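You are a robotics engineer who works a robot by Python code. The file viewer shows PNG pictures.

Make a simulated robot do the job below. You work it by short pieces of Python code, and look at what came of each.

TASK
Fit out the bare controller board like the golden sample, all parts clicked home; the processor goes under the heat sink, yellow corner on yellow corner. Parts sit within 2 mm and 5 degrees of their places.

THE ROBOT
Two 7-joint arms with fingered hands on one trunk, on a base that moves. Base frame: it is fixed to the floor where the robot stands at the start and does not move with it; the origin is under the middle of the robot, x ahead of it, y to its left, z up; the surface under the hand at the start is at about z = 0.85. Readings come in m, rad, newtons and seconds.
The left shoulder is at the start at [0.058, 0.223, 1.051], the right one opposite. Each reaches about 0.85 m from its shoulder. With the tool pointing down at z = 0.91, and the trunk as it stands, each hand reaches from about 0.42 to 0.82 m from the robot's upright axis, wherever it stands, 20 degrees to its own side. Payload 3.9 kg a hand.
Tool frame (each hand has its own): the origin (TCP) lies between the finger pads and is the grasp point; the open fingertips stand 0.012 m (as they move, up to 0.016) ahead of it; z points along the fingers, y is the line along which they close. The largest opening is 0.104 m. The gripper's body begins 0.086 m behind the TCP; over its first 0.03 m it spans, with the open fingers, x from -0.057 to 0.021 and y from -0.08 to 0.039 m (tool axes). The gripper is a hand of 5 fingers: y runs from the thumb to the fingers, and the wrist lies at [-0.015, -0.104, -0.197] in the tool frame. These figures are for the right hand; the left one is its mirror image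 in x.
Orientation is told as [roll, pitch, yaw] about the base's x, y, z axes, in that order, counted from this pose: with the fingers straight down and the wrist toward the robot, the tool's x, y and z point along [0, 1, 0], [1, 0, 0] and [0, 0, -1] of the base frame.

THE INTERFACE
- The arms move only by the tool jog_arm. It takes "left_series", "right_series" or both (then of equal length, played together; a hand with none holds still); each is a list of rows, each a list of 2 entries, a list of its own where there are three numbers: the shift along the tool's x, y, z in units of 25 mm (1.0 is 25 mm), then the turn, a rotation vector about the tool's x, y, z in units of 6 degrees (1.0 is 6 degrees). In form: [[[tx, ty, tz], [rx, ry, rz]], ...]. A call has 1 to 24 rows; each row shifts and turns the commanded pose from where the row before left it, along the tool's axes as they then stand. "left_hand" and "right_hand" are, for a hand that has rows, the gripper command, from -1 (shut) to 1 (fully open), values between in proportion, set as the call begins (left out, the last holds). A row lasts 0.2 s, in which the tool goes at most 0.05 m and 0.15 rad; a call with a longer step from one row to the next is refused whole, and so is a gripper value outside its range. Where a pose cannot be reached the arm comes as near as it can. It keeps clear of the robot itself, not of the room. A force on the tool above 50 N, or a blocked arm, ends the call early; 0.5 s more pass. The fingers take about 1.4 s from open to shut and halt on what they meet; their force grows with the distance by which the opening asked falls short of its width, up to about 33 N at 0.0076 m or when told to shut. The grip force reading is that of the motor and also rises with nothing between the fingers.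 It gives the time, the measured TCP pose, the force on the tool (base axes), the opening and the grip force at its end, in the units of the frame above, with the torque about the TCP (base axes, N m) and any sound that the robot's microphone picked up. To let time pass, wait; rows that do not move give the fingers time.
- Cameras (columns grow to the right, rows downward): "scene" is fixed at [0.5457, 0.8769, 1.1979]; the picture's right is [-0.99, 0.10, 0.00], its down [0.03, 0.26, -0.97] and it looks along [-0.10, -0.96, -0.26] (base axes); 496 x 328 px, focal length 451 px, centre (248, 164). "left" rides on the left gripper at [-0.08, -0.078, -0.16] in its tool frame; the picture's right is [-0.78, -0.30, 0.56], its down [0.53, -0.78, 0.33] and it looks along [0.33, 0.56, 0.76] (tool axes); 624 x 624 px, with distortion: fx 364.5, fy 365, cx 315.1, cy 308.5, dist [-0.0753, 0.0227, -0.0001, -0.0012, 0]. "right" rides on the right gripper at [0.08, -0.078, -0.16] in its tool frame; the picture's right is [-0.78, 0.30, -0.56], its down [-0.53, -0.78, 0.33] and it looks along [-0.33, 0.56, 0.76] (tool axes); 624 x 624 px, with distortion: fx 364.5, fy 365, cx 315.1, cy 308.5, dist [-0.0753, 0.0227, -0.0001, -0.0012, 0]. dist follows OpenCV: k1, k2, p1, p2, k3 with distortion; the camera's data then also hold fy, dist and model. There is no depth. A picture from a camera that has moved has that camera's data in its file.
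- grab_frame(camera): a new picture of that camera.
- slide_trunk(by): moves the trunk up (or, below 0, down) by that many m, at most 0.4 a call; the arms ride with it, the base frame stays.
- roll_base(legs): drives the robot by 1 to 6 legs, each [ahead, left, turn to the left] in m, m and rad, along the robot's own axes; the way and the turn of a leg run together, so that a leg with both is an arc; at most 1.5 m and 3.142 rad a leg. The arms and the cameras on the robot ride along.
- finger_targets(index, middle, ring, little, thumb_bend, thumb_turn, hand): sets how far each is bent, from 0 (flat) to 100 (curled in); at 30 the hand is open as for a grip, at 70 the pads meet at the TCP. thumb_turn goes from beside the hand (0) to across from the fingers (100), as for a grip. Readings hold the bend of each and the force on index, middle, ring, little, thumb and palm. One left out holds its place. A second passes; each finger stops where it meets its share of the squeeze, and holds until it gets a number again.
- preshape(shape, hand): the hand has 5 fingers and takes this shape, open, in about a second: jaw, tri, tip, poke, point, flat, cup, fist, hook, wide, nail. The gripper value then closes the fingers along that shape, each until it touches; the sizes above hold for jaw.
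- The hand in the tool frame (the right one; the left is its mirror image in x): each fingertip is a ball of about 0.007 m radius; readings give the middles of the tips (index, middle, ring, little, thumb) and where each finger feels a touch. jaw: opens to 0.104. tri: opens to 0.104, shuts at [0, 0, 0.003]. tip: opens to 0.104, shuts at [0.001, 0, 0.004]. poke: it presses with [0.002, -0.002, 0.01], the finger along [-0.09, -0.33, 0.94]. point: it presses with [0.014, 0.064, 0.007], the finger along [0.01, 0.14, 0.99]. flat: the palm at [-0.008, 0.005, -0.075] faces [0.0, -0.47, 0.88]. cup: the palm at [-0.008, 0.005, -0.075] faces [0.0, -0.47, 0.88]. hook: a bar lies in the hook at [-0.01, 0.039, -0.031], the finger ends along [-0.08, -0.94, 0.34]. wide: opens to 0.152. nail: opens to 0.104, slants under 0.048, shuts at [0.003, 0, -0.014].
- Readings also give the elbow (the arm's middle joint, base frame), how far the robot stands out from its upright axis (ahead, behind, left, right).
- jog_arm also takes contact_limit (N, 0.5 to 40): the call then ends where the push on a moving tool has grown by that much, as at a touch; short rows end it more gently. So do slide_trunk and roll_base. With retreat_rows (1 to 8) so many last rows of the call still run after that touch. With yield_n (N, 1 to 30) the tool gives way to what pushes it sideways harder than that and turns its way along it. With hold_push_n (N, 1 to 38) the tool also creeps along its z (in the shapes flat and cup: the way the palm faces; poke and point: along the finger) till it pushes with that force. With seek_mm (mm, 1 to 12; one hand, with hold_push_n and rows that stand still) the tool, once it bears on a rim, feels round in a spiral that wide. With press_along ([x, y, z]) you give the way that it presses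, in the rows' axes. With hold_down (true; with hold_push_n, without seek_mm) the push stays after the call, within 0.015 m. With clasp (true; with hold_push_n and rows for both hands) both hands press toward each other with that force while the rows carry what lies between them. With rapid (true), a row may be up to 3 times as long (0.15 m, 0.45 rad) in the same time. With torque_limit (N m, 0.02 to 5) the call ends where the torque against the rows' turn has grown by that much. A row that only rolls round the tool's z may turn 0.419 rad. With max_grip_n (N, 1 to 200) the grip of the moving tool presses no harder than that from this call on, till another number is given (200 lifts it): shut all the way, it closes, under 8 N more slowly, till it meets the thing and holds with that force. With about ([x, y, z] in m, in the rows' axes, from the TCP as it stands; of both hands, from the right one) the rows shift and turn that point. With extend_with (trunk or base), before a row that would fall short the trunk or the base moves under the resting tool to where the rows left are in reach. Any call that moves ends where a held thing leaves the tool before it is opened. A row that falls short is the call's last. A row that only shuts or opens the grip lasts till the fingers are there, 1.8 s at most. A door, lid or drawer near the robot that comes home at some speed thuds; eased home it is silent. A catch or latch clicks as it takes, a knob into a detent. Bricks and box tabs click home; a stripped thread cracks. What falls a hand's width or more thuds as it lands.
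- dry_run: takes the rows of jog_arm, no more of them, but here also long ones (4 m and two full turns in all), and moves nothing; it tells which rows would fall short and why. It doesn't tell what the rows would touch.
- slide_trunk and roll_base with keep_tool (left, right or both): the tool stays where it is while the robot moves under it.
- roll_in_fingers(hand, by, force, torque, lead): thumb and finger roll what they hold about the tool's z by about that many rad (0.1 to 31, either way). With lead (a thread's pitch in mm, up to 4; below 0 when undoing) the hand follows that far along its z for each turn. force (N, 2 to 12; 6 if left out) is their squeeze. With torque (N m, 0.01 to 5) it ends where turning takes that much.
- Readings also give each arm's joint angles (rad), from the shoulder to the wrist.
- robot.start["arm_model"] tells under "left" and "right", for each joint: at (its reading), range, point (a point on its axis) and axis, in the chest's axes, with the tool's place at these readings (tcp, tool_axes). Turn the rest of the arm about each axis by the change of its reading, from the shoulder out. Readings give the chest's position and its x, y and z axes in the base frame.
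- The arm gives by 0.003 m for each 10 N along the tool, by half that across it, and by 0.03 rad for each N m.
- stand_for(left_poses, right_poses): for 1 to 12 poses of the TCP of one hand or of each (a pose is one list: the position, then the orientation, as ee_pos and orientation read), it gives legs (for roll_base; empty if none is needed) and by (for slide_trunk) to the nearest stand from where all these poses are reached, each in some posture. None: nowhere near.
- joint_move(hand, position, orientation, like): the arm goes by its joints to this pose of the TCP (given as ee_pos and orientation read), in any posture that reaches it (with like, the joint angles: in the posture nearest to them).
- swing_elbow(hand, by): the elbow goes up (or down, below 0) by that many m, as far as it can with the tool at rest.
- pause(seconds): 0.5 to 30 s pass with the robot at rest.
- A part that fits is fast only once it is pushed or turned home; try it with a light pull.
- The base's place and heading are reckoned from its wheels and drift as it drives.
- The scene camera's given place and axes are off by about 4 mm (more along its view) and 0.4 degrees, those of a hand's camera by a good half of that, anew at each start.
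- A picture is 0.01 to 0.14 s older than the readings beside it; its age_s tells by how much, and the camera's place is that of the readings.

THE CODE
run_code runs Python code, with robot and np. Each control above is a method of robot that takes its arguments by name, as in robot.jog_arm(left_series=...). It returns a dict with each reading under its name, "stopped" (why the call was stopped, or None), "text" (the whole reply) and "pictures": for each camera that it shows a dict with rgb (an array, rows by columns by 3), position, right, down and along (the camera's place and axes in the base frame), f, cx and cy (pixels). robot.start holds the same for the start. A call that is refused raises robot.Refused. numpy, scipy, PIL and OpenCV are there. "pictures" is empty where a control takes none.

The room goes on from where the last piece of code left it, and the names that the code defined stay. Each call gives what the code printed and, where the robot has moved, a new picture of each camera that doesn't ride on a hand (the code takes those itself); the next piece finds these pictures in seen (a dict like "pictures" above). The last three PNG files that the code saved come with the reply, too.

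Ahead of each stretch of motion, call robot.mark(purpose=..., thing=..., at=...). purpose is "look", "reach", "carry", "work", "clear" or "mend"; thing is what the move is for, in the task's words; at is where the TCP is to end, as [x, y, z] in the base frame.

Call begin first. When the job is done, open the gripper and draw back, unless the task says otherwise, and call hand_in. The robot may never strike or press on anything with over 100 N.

Request:
begin()

```text
The code runs in /workdir/runs/start0.
t: 0.0
left_ee_pos: [0.4619, 0.1407, 1.0686]
left_orientation: [0.0, 0.001, 0.0]
left_contact_force: [1.3, -0.5, 0.1]
left_moment: [0.04, -0.01, -0.01]
left_gripper_width: 0.1039
left_gripper_force: 0.1
left_shape: jaw
left_bend: [30.0, 30.0, 30.0, 30.0, 30.0, 97.0]
left_finger forces: [0.0, 0.1, 0.0, 0.0, 0.1, 0.1]
left_fingertips: [[-0.0055, 0.0573, 0.003], [0.0107, 0.0593, 0.0039], [0.028, 0.0606, 0.0001], [0.0432, 0.0565, -0.0199], [0.0001, -0.0591, 0.0023]]
left_joint angles: [1.845, 0.628, -0.92, 2.002, 1.278, -2.012, 1.164]
left_elbow: [0.3285, 0.4038, 1.0916]
right_ee_pos: [0.4409, -0.2431, 1.1927]
right_orientation: [-0.001, 0.003, -0.001]
right_contact_force: [-0.9, 0.2, 0.5]
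right_moment: [0.02, -0.01, 0.01]
right_gripper_width: 0.1036
right_gripper_force: 0.0
right_shape: jaw
right_bend: [30.0, 30.0, 30.0, 30.0, 30.0, 97.0]
right_finger forces: [0.0, 0.0, 0.0, 0.0, 0.0, 0.1]
right_fingertips: [[0.0059, 0.0583, 0.0029], [-0.0111, 0.0592, 0.0031], [-0.0281, 0.0594, 0.0], [-0.0428, 0.0568, -0.0187], [0.0009, -0.0591, 0.0017]]
right_joint angles: [2.244, 0.831, -1.035, 1.726, -1.602, 2.011, -2.279]
right_elbow: [0.2601, -0.4529, 1.1735]
trunk travel left (down, up): [-0.175, 0.216]
robot x, y, heading: [-0.0007, -0.0009, 0.005]
stands out: [0.538, 0.424, 0.479, 0.533]
chest position: [0.0205, -0.001, 1.0567]
chest axes: [[0.9857, 0.0001, -0.1683], [0.0, 1.0, 0.0004], [0.1683, -0.0004, 0.9857]]
at 0 s; pictures: scene
```

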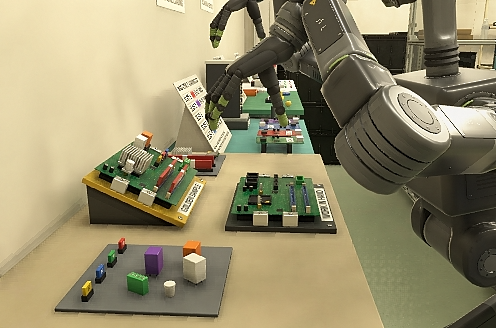

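```python
from PIL import Image
import json
print(robot.start.keys())
print(robot.start['arm_model'])
P={}
for c in ['scene','left','right']:
    r=robot.grab_frame(camera=c)
    p=r['pictures'][c]; P[c]=p
    print(c,{k:v for k,v in p.items() if k!='rgb'})
    im=Image.fromarray(p['rgb'])
    if c=='scene': im=im.resize((1488,984),Image.LANCZOS)
    else: im=im.resize((1248,1248),Image.LANCZOS)
    im.save(f'{c}0.png')
```

```text
dict_keys(['stopped', 'text', 't', 'left_ee_pos', 'left_orientation', 'left_contact_force', 'left_moment', 'left_gripper_width', 'left_gripper_force', 'left_shape', 'left_bend', 'left_finger forces', 'left_fingertips', 'left_joint angles', 'left_elbow', 'right_ee_pos', 'right_orientation', 'right_contact_force', 'right_moment', 'right_gripper_width', 'right_gripper_force', 'right_shape', 'right_bend', 'right_finger forces', 'right_fingertips', 'right_joint angles', 'right_elbow', 'trunk travel left (down, up)', 'robot x, y, heading', 'stands out', 'chest position', 'chest axes', 'pictures', 'arm_model'])
{'left': {'at': [1.84464, 0.62902, -0.91961, 2.00207, 1.27793, -2.01149, 1.16431], 'range': [[-1.15192, 2.96706], [-0.40143, 2.56563], [-2.56563, 2.56563], [0.03491, 2.51327], [-2.86234, 2.86234], [-2.00713, 2.00713], [-3.00197, 3.00197]], 'point': [[0.038, 0.154, 0.0003], [0.038, 0.2235, 0.0003], [0.1145, 0.2813, 0.0219], [0.2986, 0.4034, 0.0865], [0.3088, 0.3284, 0.1501], [0.2952, 0.1578, 0.264], [0.3353, 0.1577, 0.2263]], 'axis': [[-0.0001, -1.0, 0.0004], [-0.2722, 0.0004, 0.9622], [-0.7781, -0.5884, -0.2198], [0.5596, -0.4904, -0.6681], [0.0661, 0.8299, -0.5539], [-0.6294, -0.3961, -0.6685], [-0.7285, 0.0012, 0.6851]], 'slides': [False, False, False, False, False, False, False], 'tcp': [0.4315, 0.1425, 0.0873], 'tool_axes': [[0.0003, 1.0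, -0.0015], [0.9855, -0.0001, 0.1695], [0.1695, -0.0015, -0.9855]]}, 'right': {'at': [2.24414, 0.83113, -1.03515, 1.72561, -1.60291, 2.01114, -2.28027], 'range': [[-1.15192, 2.96706], [-0.40143, 2.56563], [-2.56563, 2.56563], [0.03491, 2.51327], [-2.86234, 2.86234], [-2.00713, 2.00713], [-3.00197, 3.00197]], 'point': [[0.038, -0.1531, 0.0005], [0.038, -0.2226, 0.0005], [0.0897, -0.2952, 0.0419], [0.2139, -0.453, 0.1545], [0.2339, -0.3993, 0.235], [0.2532, -0.2581, 0.3832], [0.2932, -0.2581, 0.3455]], 'axis': [[-0.0001, -1.0, 0.0004], [0.6251, -0.0004, -0.7806], [0.526, -0.7386, 0.4216], [-0.8319, -0.3437, 0.4357], [0.0937, 0.6868, 0.7208], [-0.52, 0.6511, -0.5529], [0.7281, -0.0007, -0.6855]], 'slides': [False, False, False, False, False, False, False], 'tcp': [0.3894, -0.2432, 0.2065], 'tool_axes': [[0.0003, 1.0, -0.0007], [0.9856, -0.0001, 0.1689], [0.1689, -0.0007, -0.9856]]}}
scene {'position': array([0.5457, 0.8769, 1.1979]), 'right': array([-0.9948,  0.1015,  0.    ]), 'down': array([ 0.0264,  0.2584, -0.9657]), 'along': array([-0.098 , -0.9607, -0.2598]), 'f': 450.6, 'cx': 248.0, 'cy': 164.0, 'age_s': 0.043}
left {'position': array([0.3851, 0.0615, 1.2283]), 'right': array([-0.2968, -0.776 , -0.5564]), 'down': array([-0.7774,  0.5347, -0.3312]), 'along': array([ 0.5546,  0.3343, -0.762 ]), 'f': 364.5, 'cx': 315.1, 'cy': 308.5, 'fy': 365.0, 'dist': array([-0.0753,  0.0227, -0.0001, -0.0012,  0.    ]), 'model': 'radial', 'age_s': 0.021}
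right {'position': array([ 0.3632, -0.1641,  1.3533]), 'right': array([ 0.296 , -0.7767,  0.5559]), 'down': array([-0.7773, -0.5342, -0.3324]), 'along': array([ 0.5551, -0.3337, -0.7618]), 'f': 364.5, 'cx': 315.1, 'cy': 308.5, 'fy': 365.0, 'dist': array([-0.0753,  0.0227, -0.0001, -0.0012,  0.    ]), 'model': 'radial', 'age_s': 0.048}
at 0 s; pictures: scene0.png, left0.png, right0.png
```

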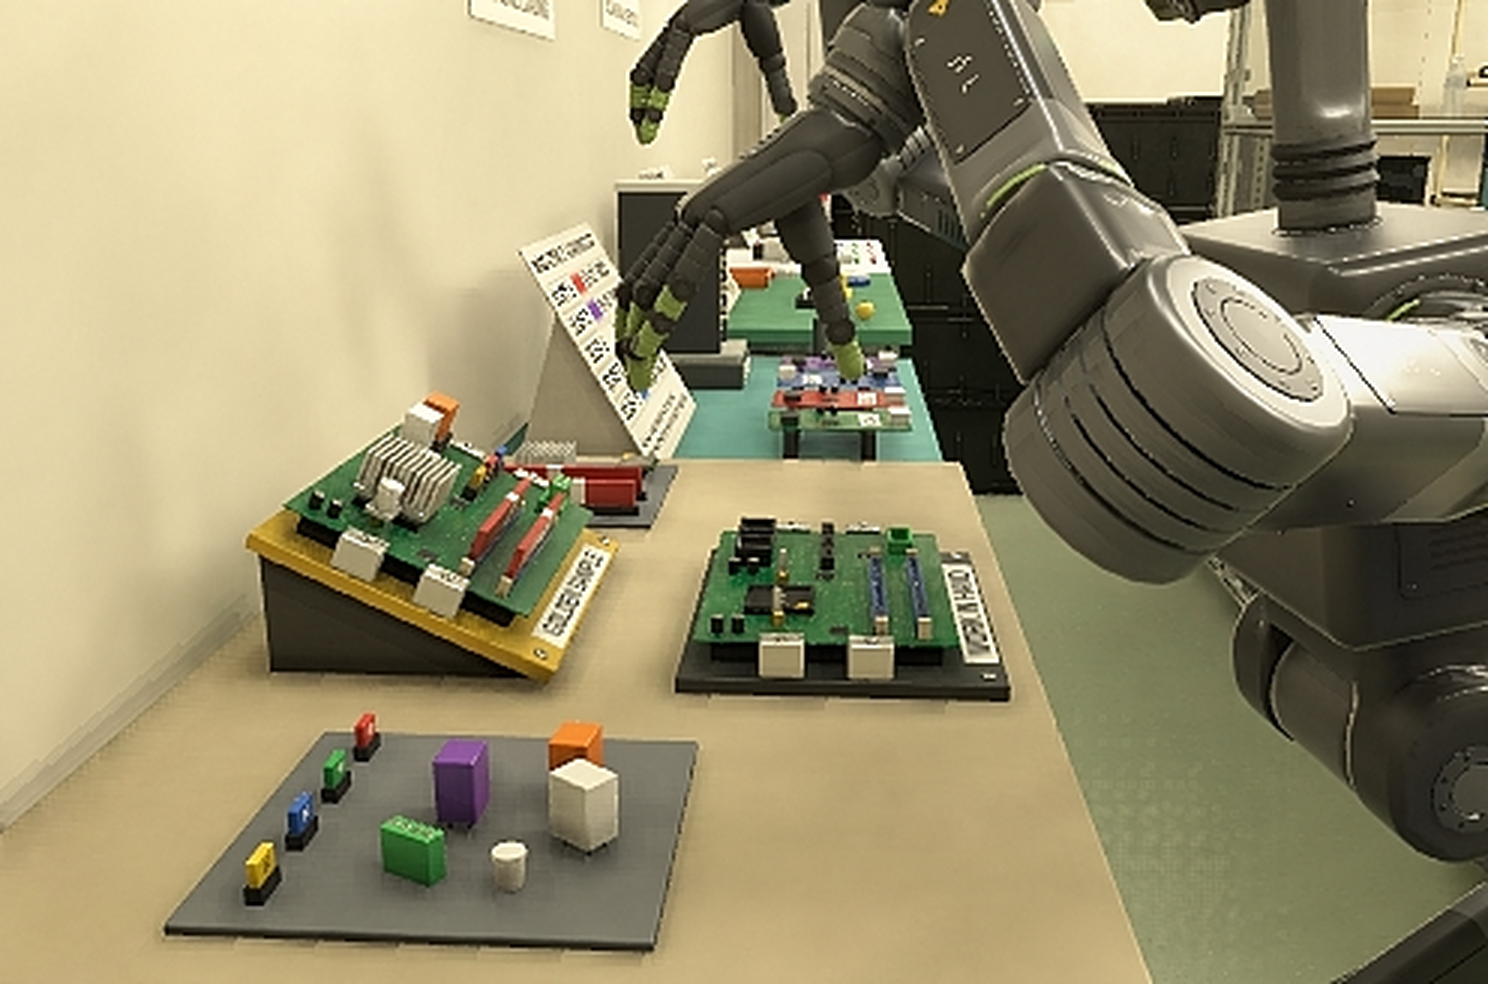

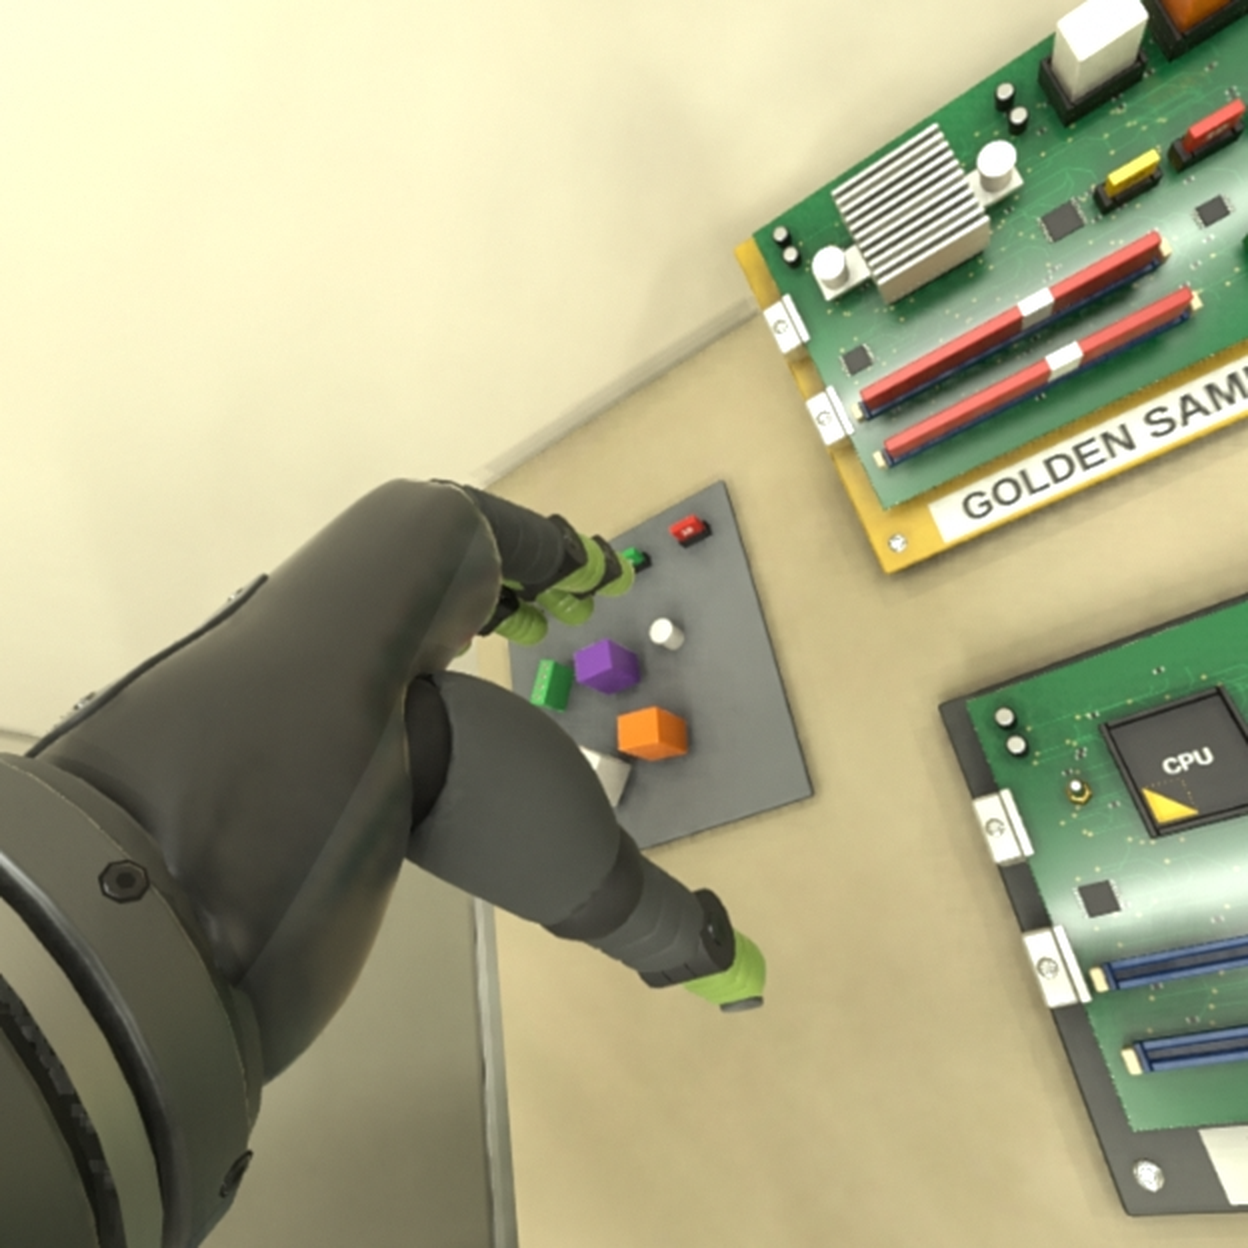

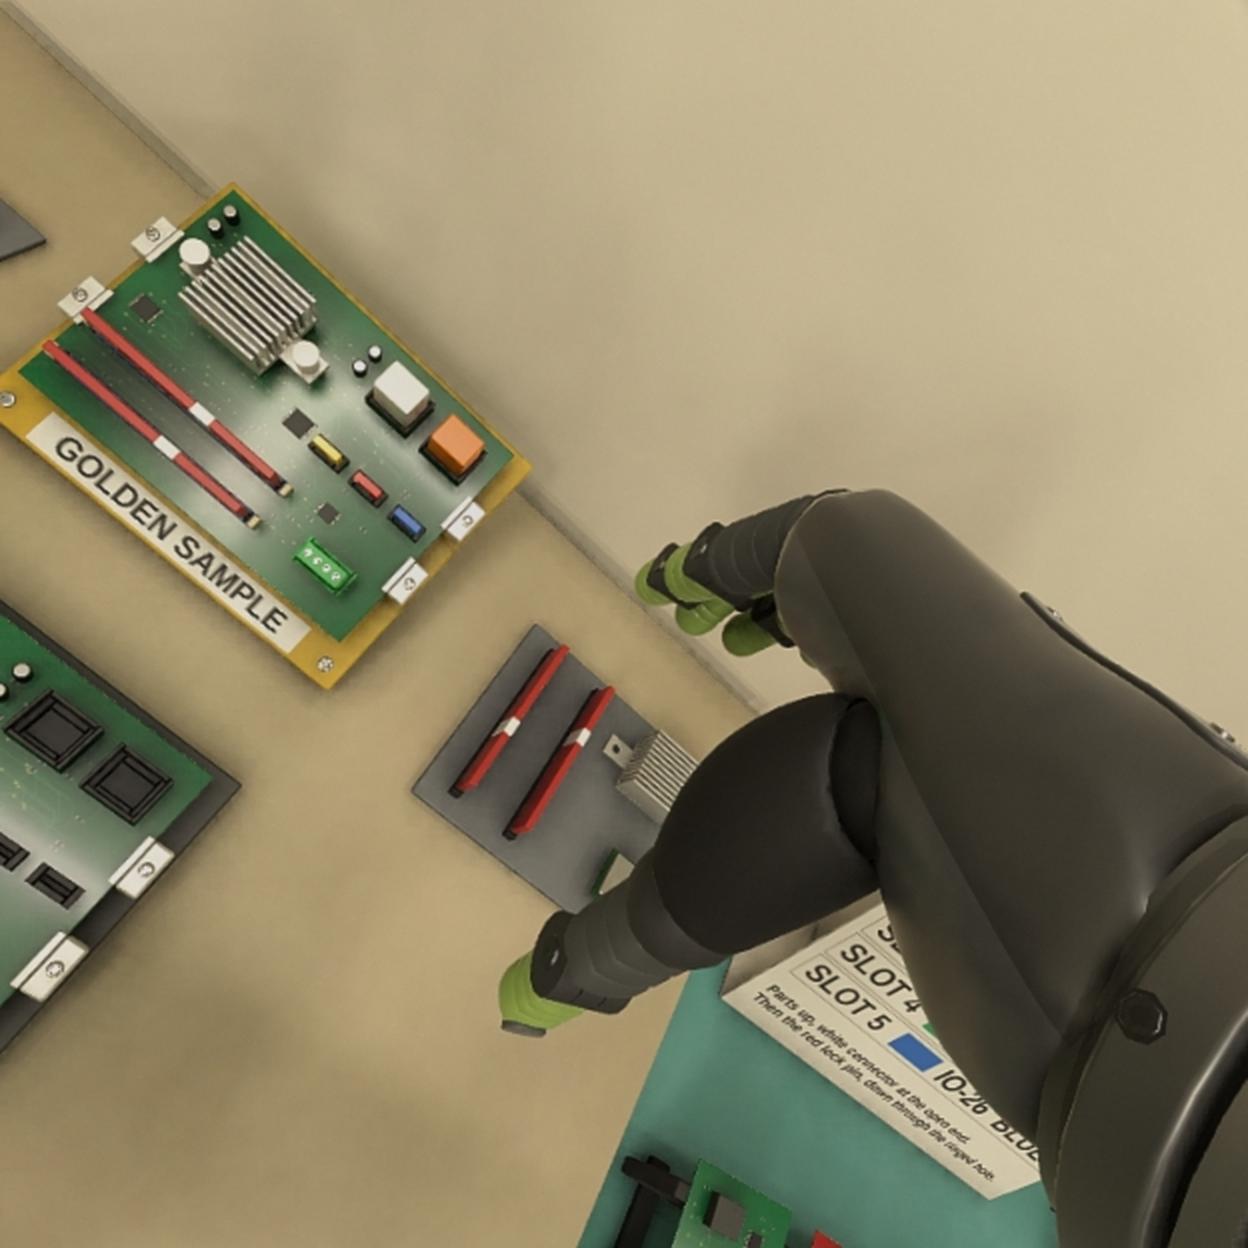

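```python
import cv2, pickle
from scipy.spatial.transform import Rotation as Rot
np.set_printoptions(precision=4,suppress=True,linewidth=160)
def camR(p):
    R=np.array([p['right'],p['down'],p['along']],float)
    u,s,vt=np.linalg.svd(R); return u@vt
def proj(p,X):
    X=np.asarray(X,float); sh=X.shape[:-1]
    Y=(X.reshape(-1,3)-p['position'])@camR(p).T
    x=Y[:,0]/Y[:,2]; y=Y[:,1]/Y[:,2]
    if 'dist' in p:
        k1,k2,p1,p2,k3=p['dist']; r2=x*x+y*y; r2c=np.minimum(r2,3)
        g=1+k1*r2c+k2*r2c**2+k3*r2c**3
        x,y=x*g+2*p1*x*y+p2*(r2+2*x*x), y*g+p1*(r2+2*y*y)+2*p2*x*y
    u=p['f']*x+p['cx']; v=p.get('fy',p['f'])*y+p['cy']
    u=np.where(Y[:,2]>0,u,-1e4)
    return np.stack([u,v],-1).reshape(sh+(2,))
def ray(p,u,v):
    K=np.array([[p['f'],0,p['cx']],[0,p.get('fy',p['f']),p['cy']],[0,0,1]])
    d=np.array(p.get('dist',np.zeros(5)),float)
    xy=cv2.undistortPointsIter(np.array([[[u,v]]],float),K,d,None,None,(3,50,1e-9))[0,0]
    r=camR(p).T@np.array([xy[0],xy[1],1]); return r/np.linalg.norm(r)
def onz(p,u,v,z):
    r=ray(p,u,v); o=p['position']; return o+r*(z-o[2])/r[2]
def tri(obs):
    A=np.zeros((3,3));b=np.zeros(3)
    for p,u,v in obs:
        r=ray(p,u,v);M=np.eye(3)-np.outer(r,r);A+=M;b+=M@p['position']
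    X=np.linalg.solve(A,b)
    return X,[np.round(proj(p,X)-[u,v],1) for p,u,v in obs]
def ortho(p,x0,x1,y0,y1,z,res=0.00025,grid=0.01,name=None):
    # up = +x, left = +y
    xs=np.arange(x1,x0,-res); ys=np.arange(y1,y0,-res)
    X=np.stack(np.broadcast_arrays(xs[:,None],ys[None,:],z),-1)
    uv=proj(p,X).astype(np.float32)
    im=cv2.remap(p['rgb'],uv[...,0],uv[...,1],cv2.INTER_CUBIC)
    im=np.ascontiguousarray(im)
    if grid:
        for x in np.arange(np.ceil(x0/grid)*grid,x1,grid):
            r=int(round((x1-x)/res)); cv2.line(im,(0,r),(12,r),(255,0,255),1); cv2.putText(im,f'{x*1000:.0f}',(14,r+4),0,0.4,(255,0,255),1)
            for y in np.arange(np.ceil(y0/grid)*grid,y1,grid):
                c=int(round((y1-y)/res)); cv2.circle(im,(c,r),1,(255,0,255),-1)
        for y in np.arange(np.ceil(y0/grid)*grid,y1,grid):
            c=int(round((y1-y)/res)); cv2.line(im,(c,0),(c,12),(255,0,255),1); cv2.putText(im,f'{y*1000:.0f}',(c-12,24),0,0.4,(255,0,255),1)
    if name: Image.fromarray(im).save(name)
    return im
def crop(p,u0,v0,u1,v1,s=6,name=None,pts=None,gam=1.0,step=10):
    M=np.array([[s,0,-u0*s],[0,s,-v0*s]],float)
    rgb=p['rgb']
    if gam!=1: rgb=(255*(rgb/255.)**gam).astype(np.uint8)
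    im=cv2.warpAffine(rgb,M,(int((u1-u0)*s),int((v1-v0)*s)),flags=cv2.INTER_CUBIC)
    for u in range(int(np.ceil(u0/step)*step),int(u1),step):
        c=int((u-u0)*s); cv2.line(im,(c,0),(c,8),(255,0,255),1); cv2.putText(im,str(u),(c-12,20),0,0.4,(255,0,255),1)
    for v in range(int(np.ceil(v0/step)*step),int(v1),step):
        c=int((v-v0)*s); cv2.line(im,(0,c),(8,c),(255,0,255),1); cv2.putText(im,str(v),(10,c+4),0,0.4,(255,0,255),1)
    if pts is not None:
        for q in proj(p,np.array(pts)).reshape(-1,2):
            cv2.circle(im,(int(round((q[0]-u0)*s)),int(round((q[1]-v0)*s))),2,(0,255,255),-1)
    if name: Image.fromarray(im).save(name)
    return im
S0,L0,R0=P['scene'],P['left'],P['right']
crop(S0,60,115,350,245,5,'a.png')
crop(S0,40,225,250,325,7,'b.png')
crop(R0,0,80,280,360,5,'c.png')
```

```text
at 0 s; pictures: a.png, b.png, c.png
```

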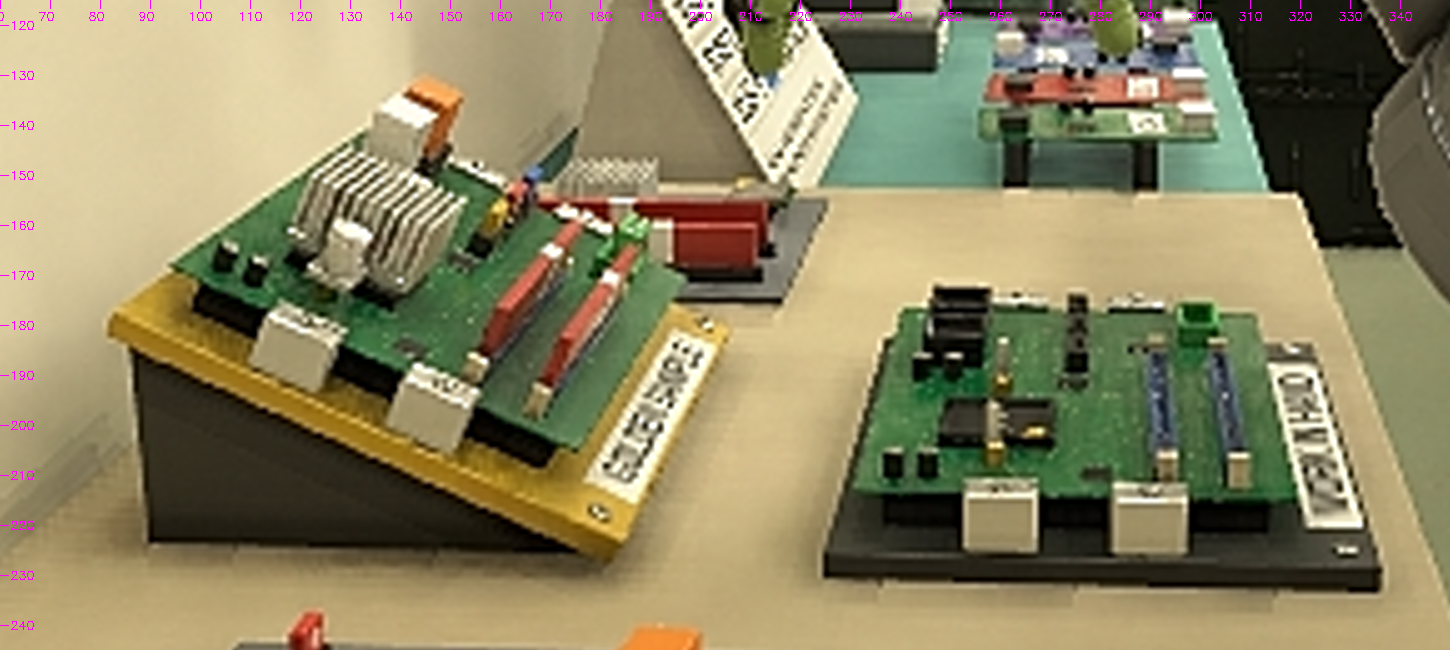

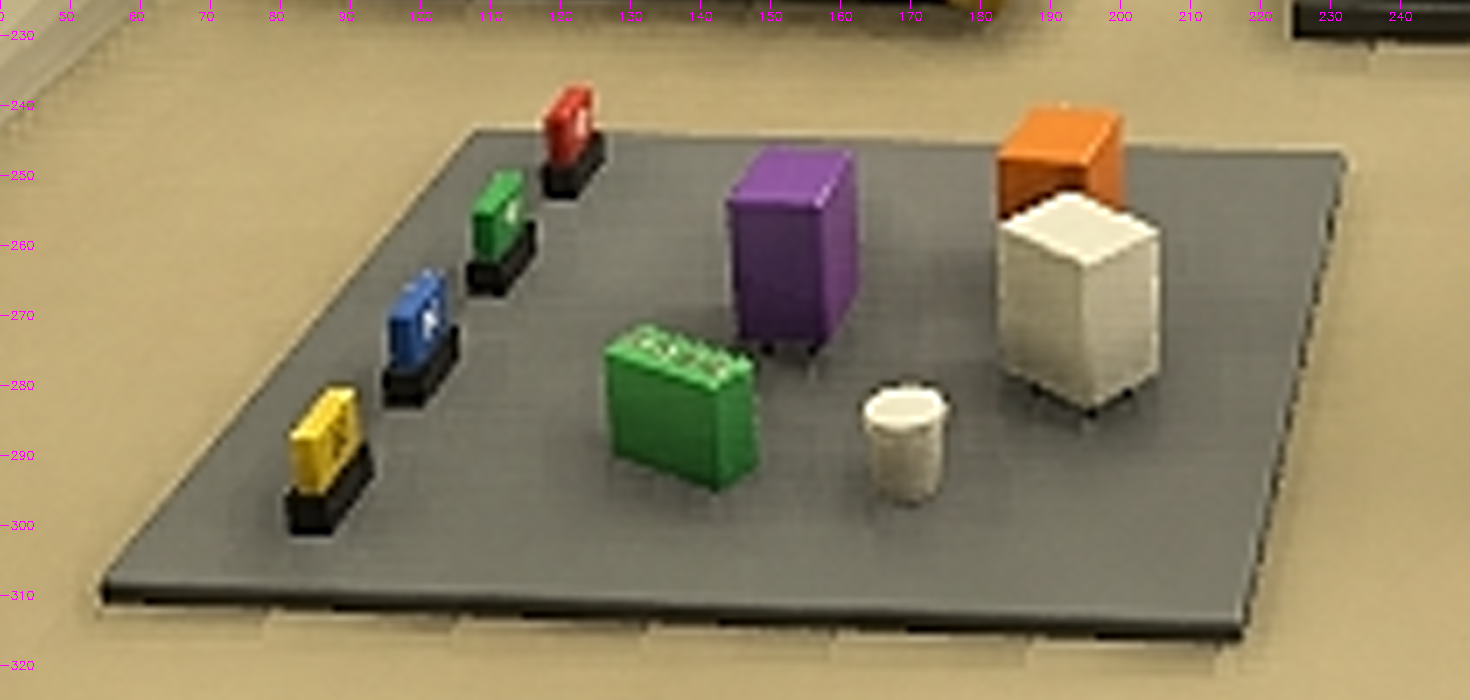

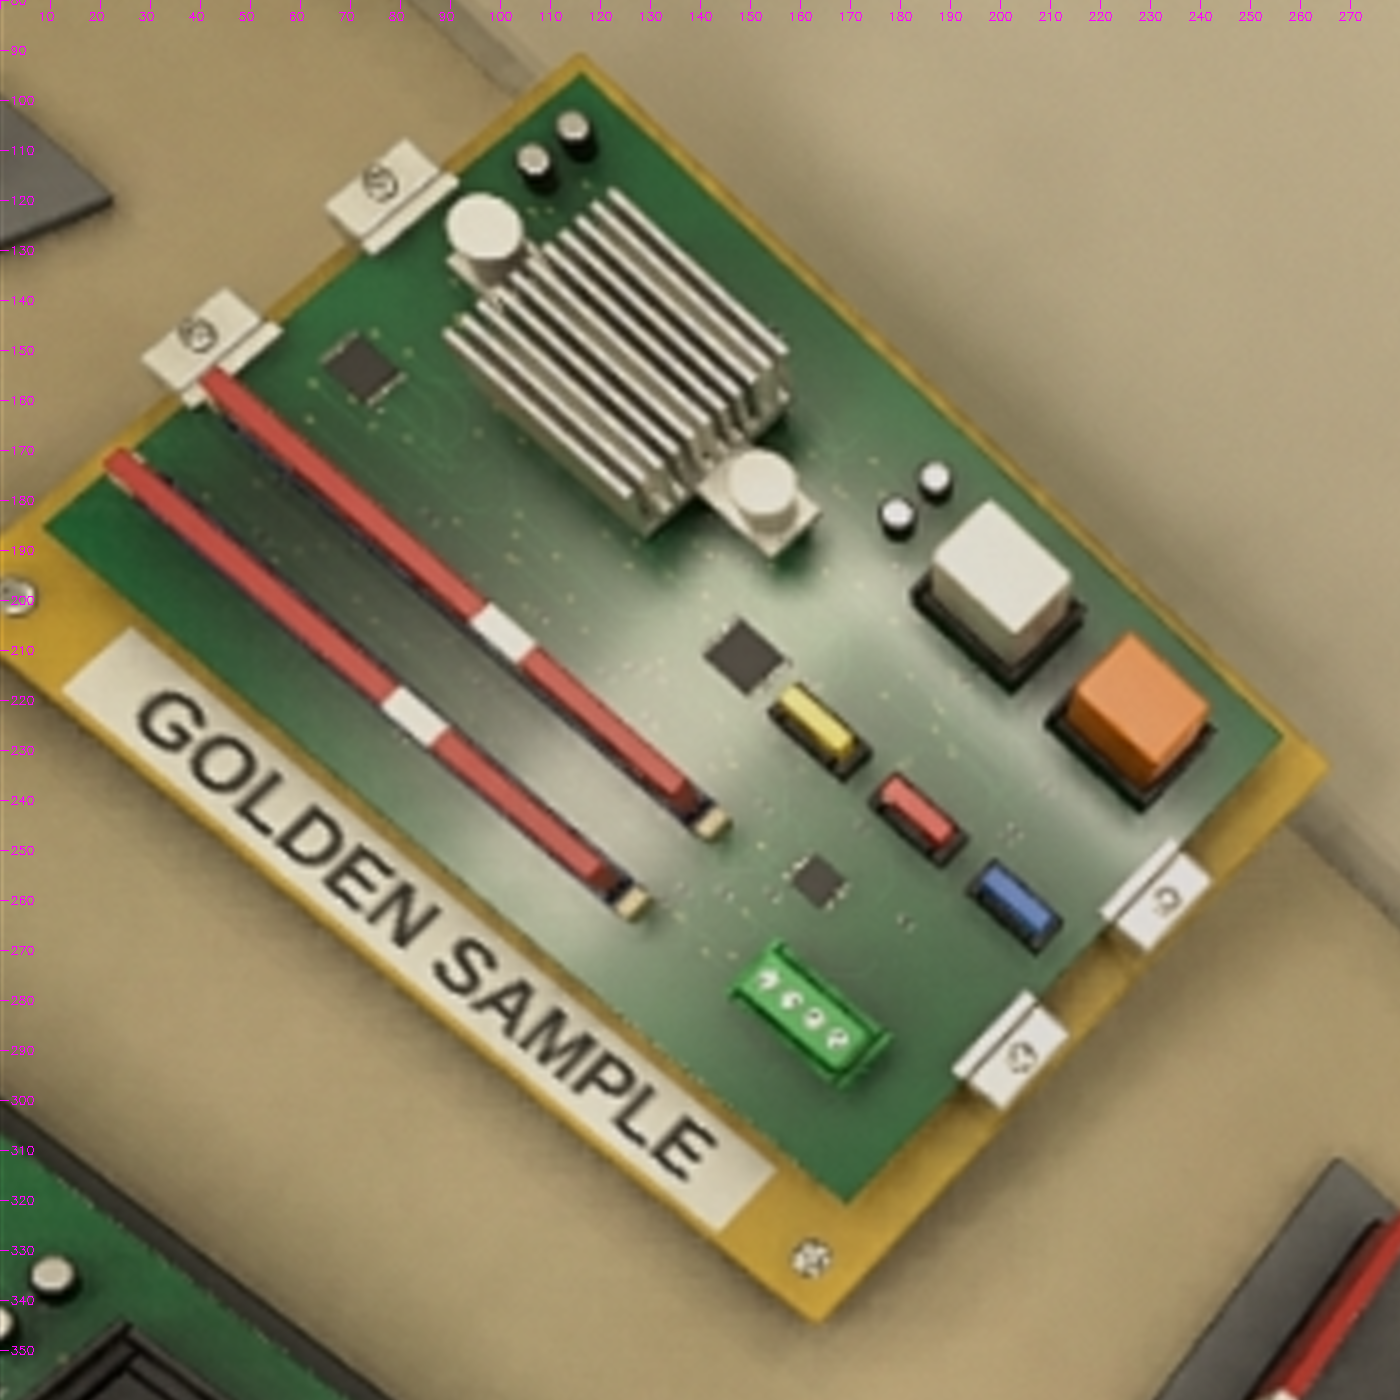

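```python
crop(L0,360,0,624,290,5,'a.png')
crop(L0,460,290,624,624,4,'b.png')
crop(R0,190,300,370,470,7,'c.png')
```

```text
at 0 s; pictures: a.png, b.png, c.png
```

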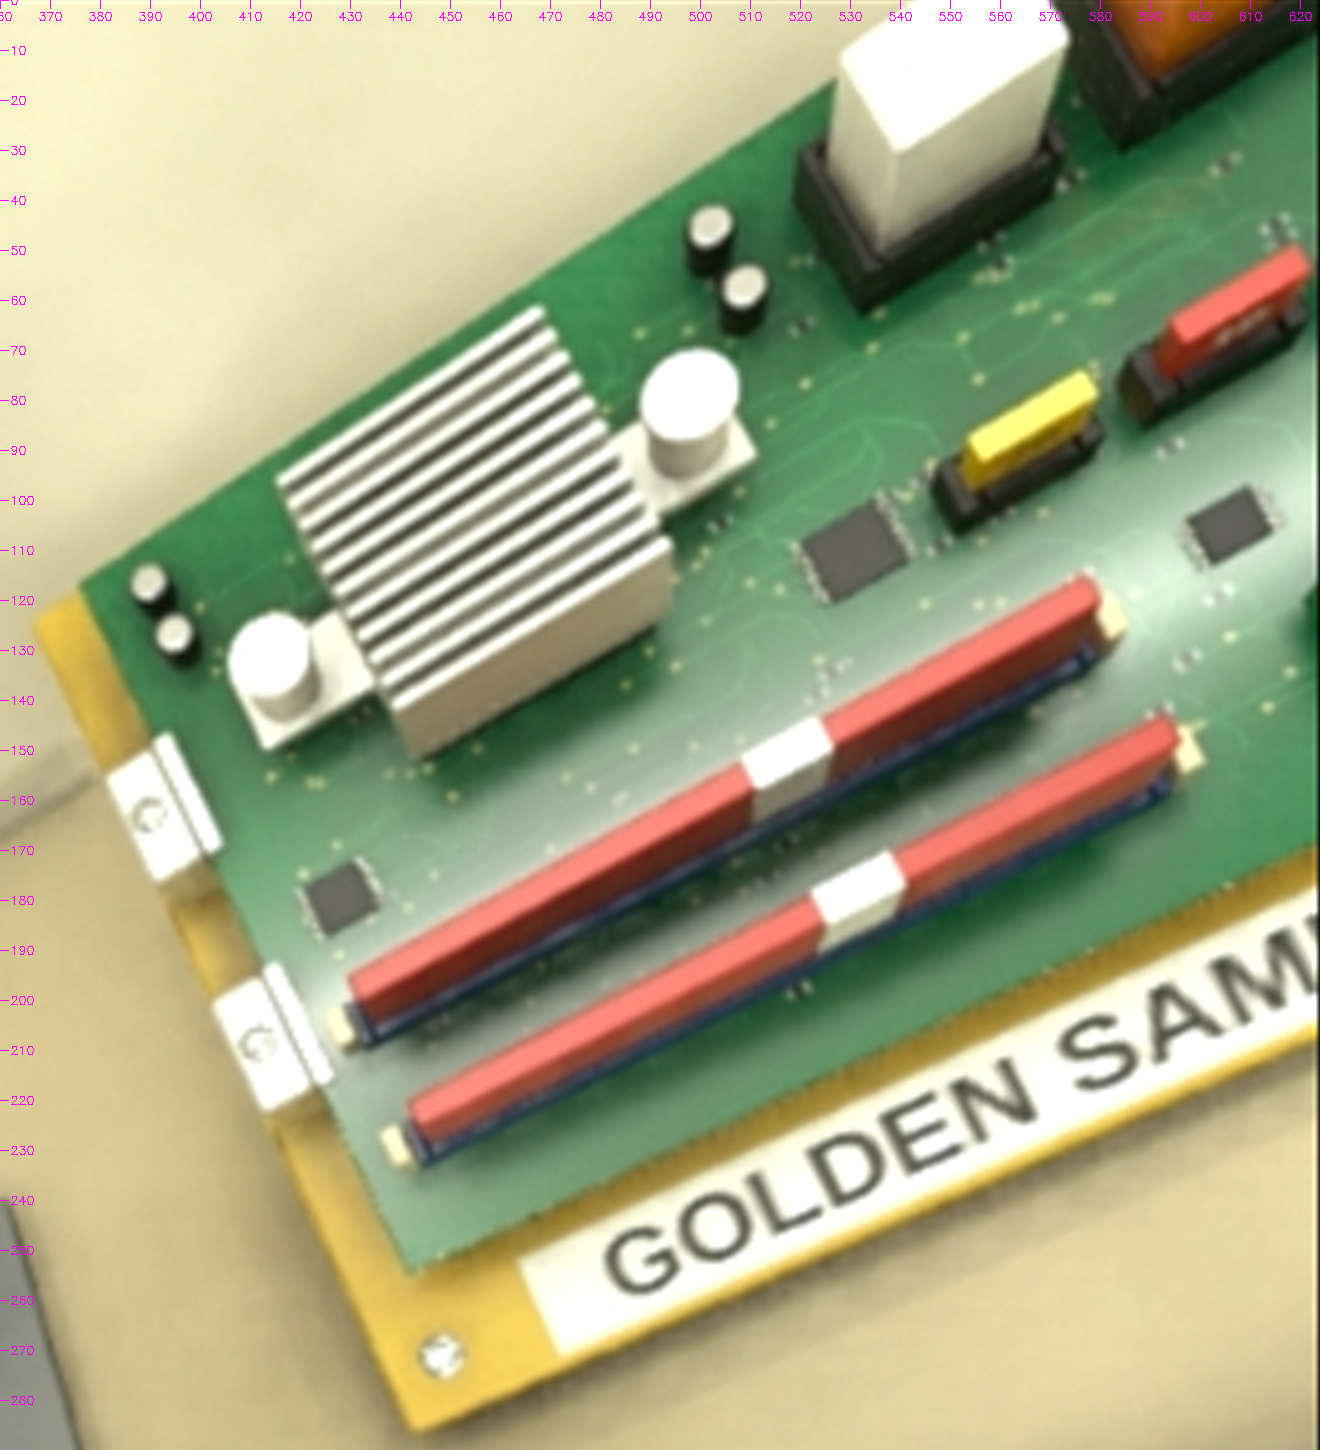

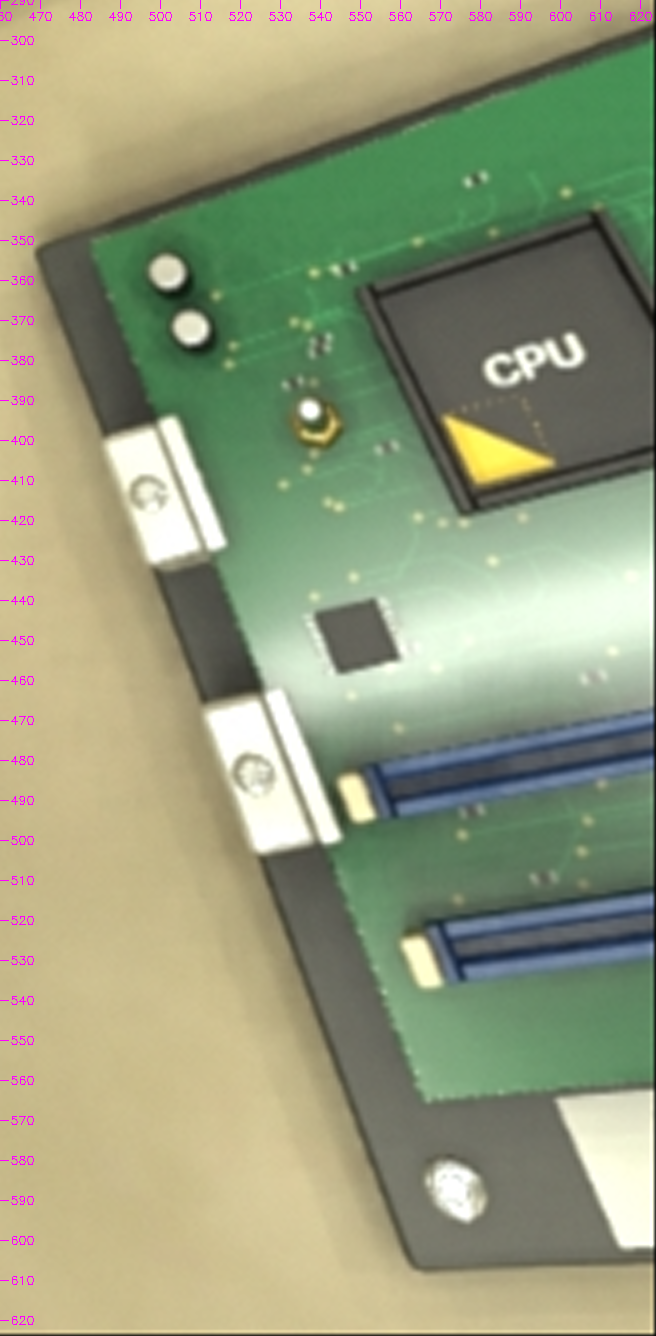

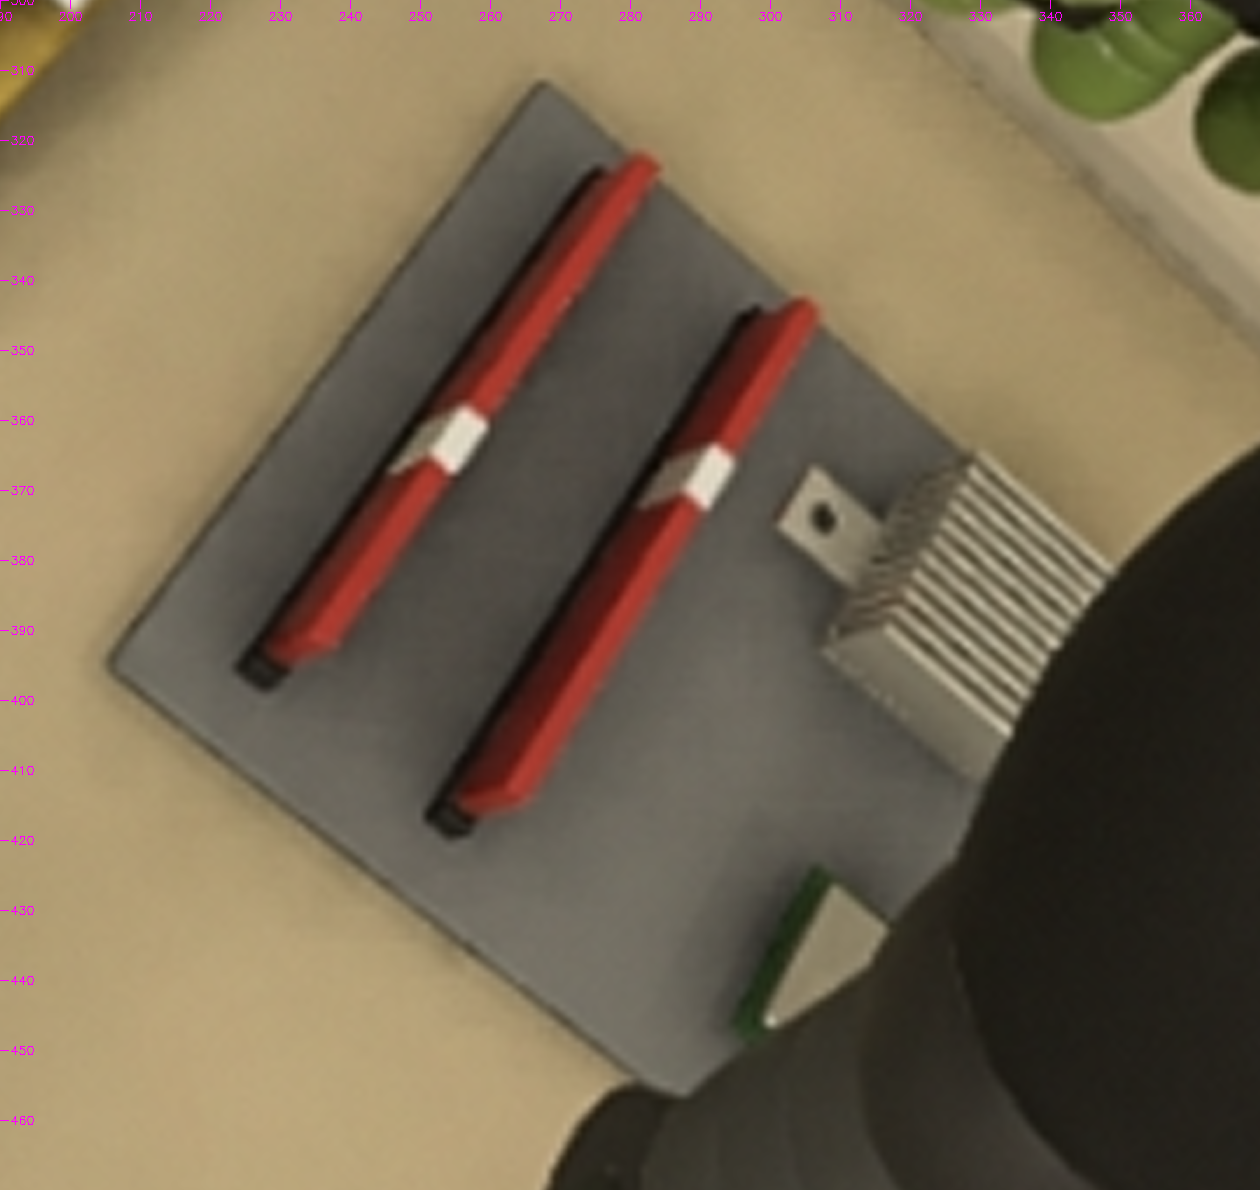

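```python
ortho(L0,0.3,0.8,-0.1,0.5,0.854,0.0005,0.02,'a.png')
ortho(R0,0.3,0.8,-0.5,0.1,0.854,0.0005,0.02,'b.png')
ortho(S0,0.3,0.8,-0.5,0.5,0.854,0.0007,0.05,'c.png');
```

```text
at 0 s; pictures: a.png, b.png, c.png
```

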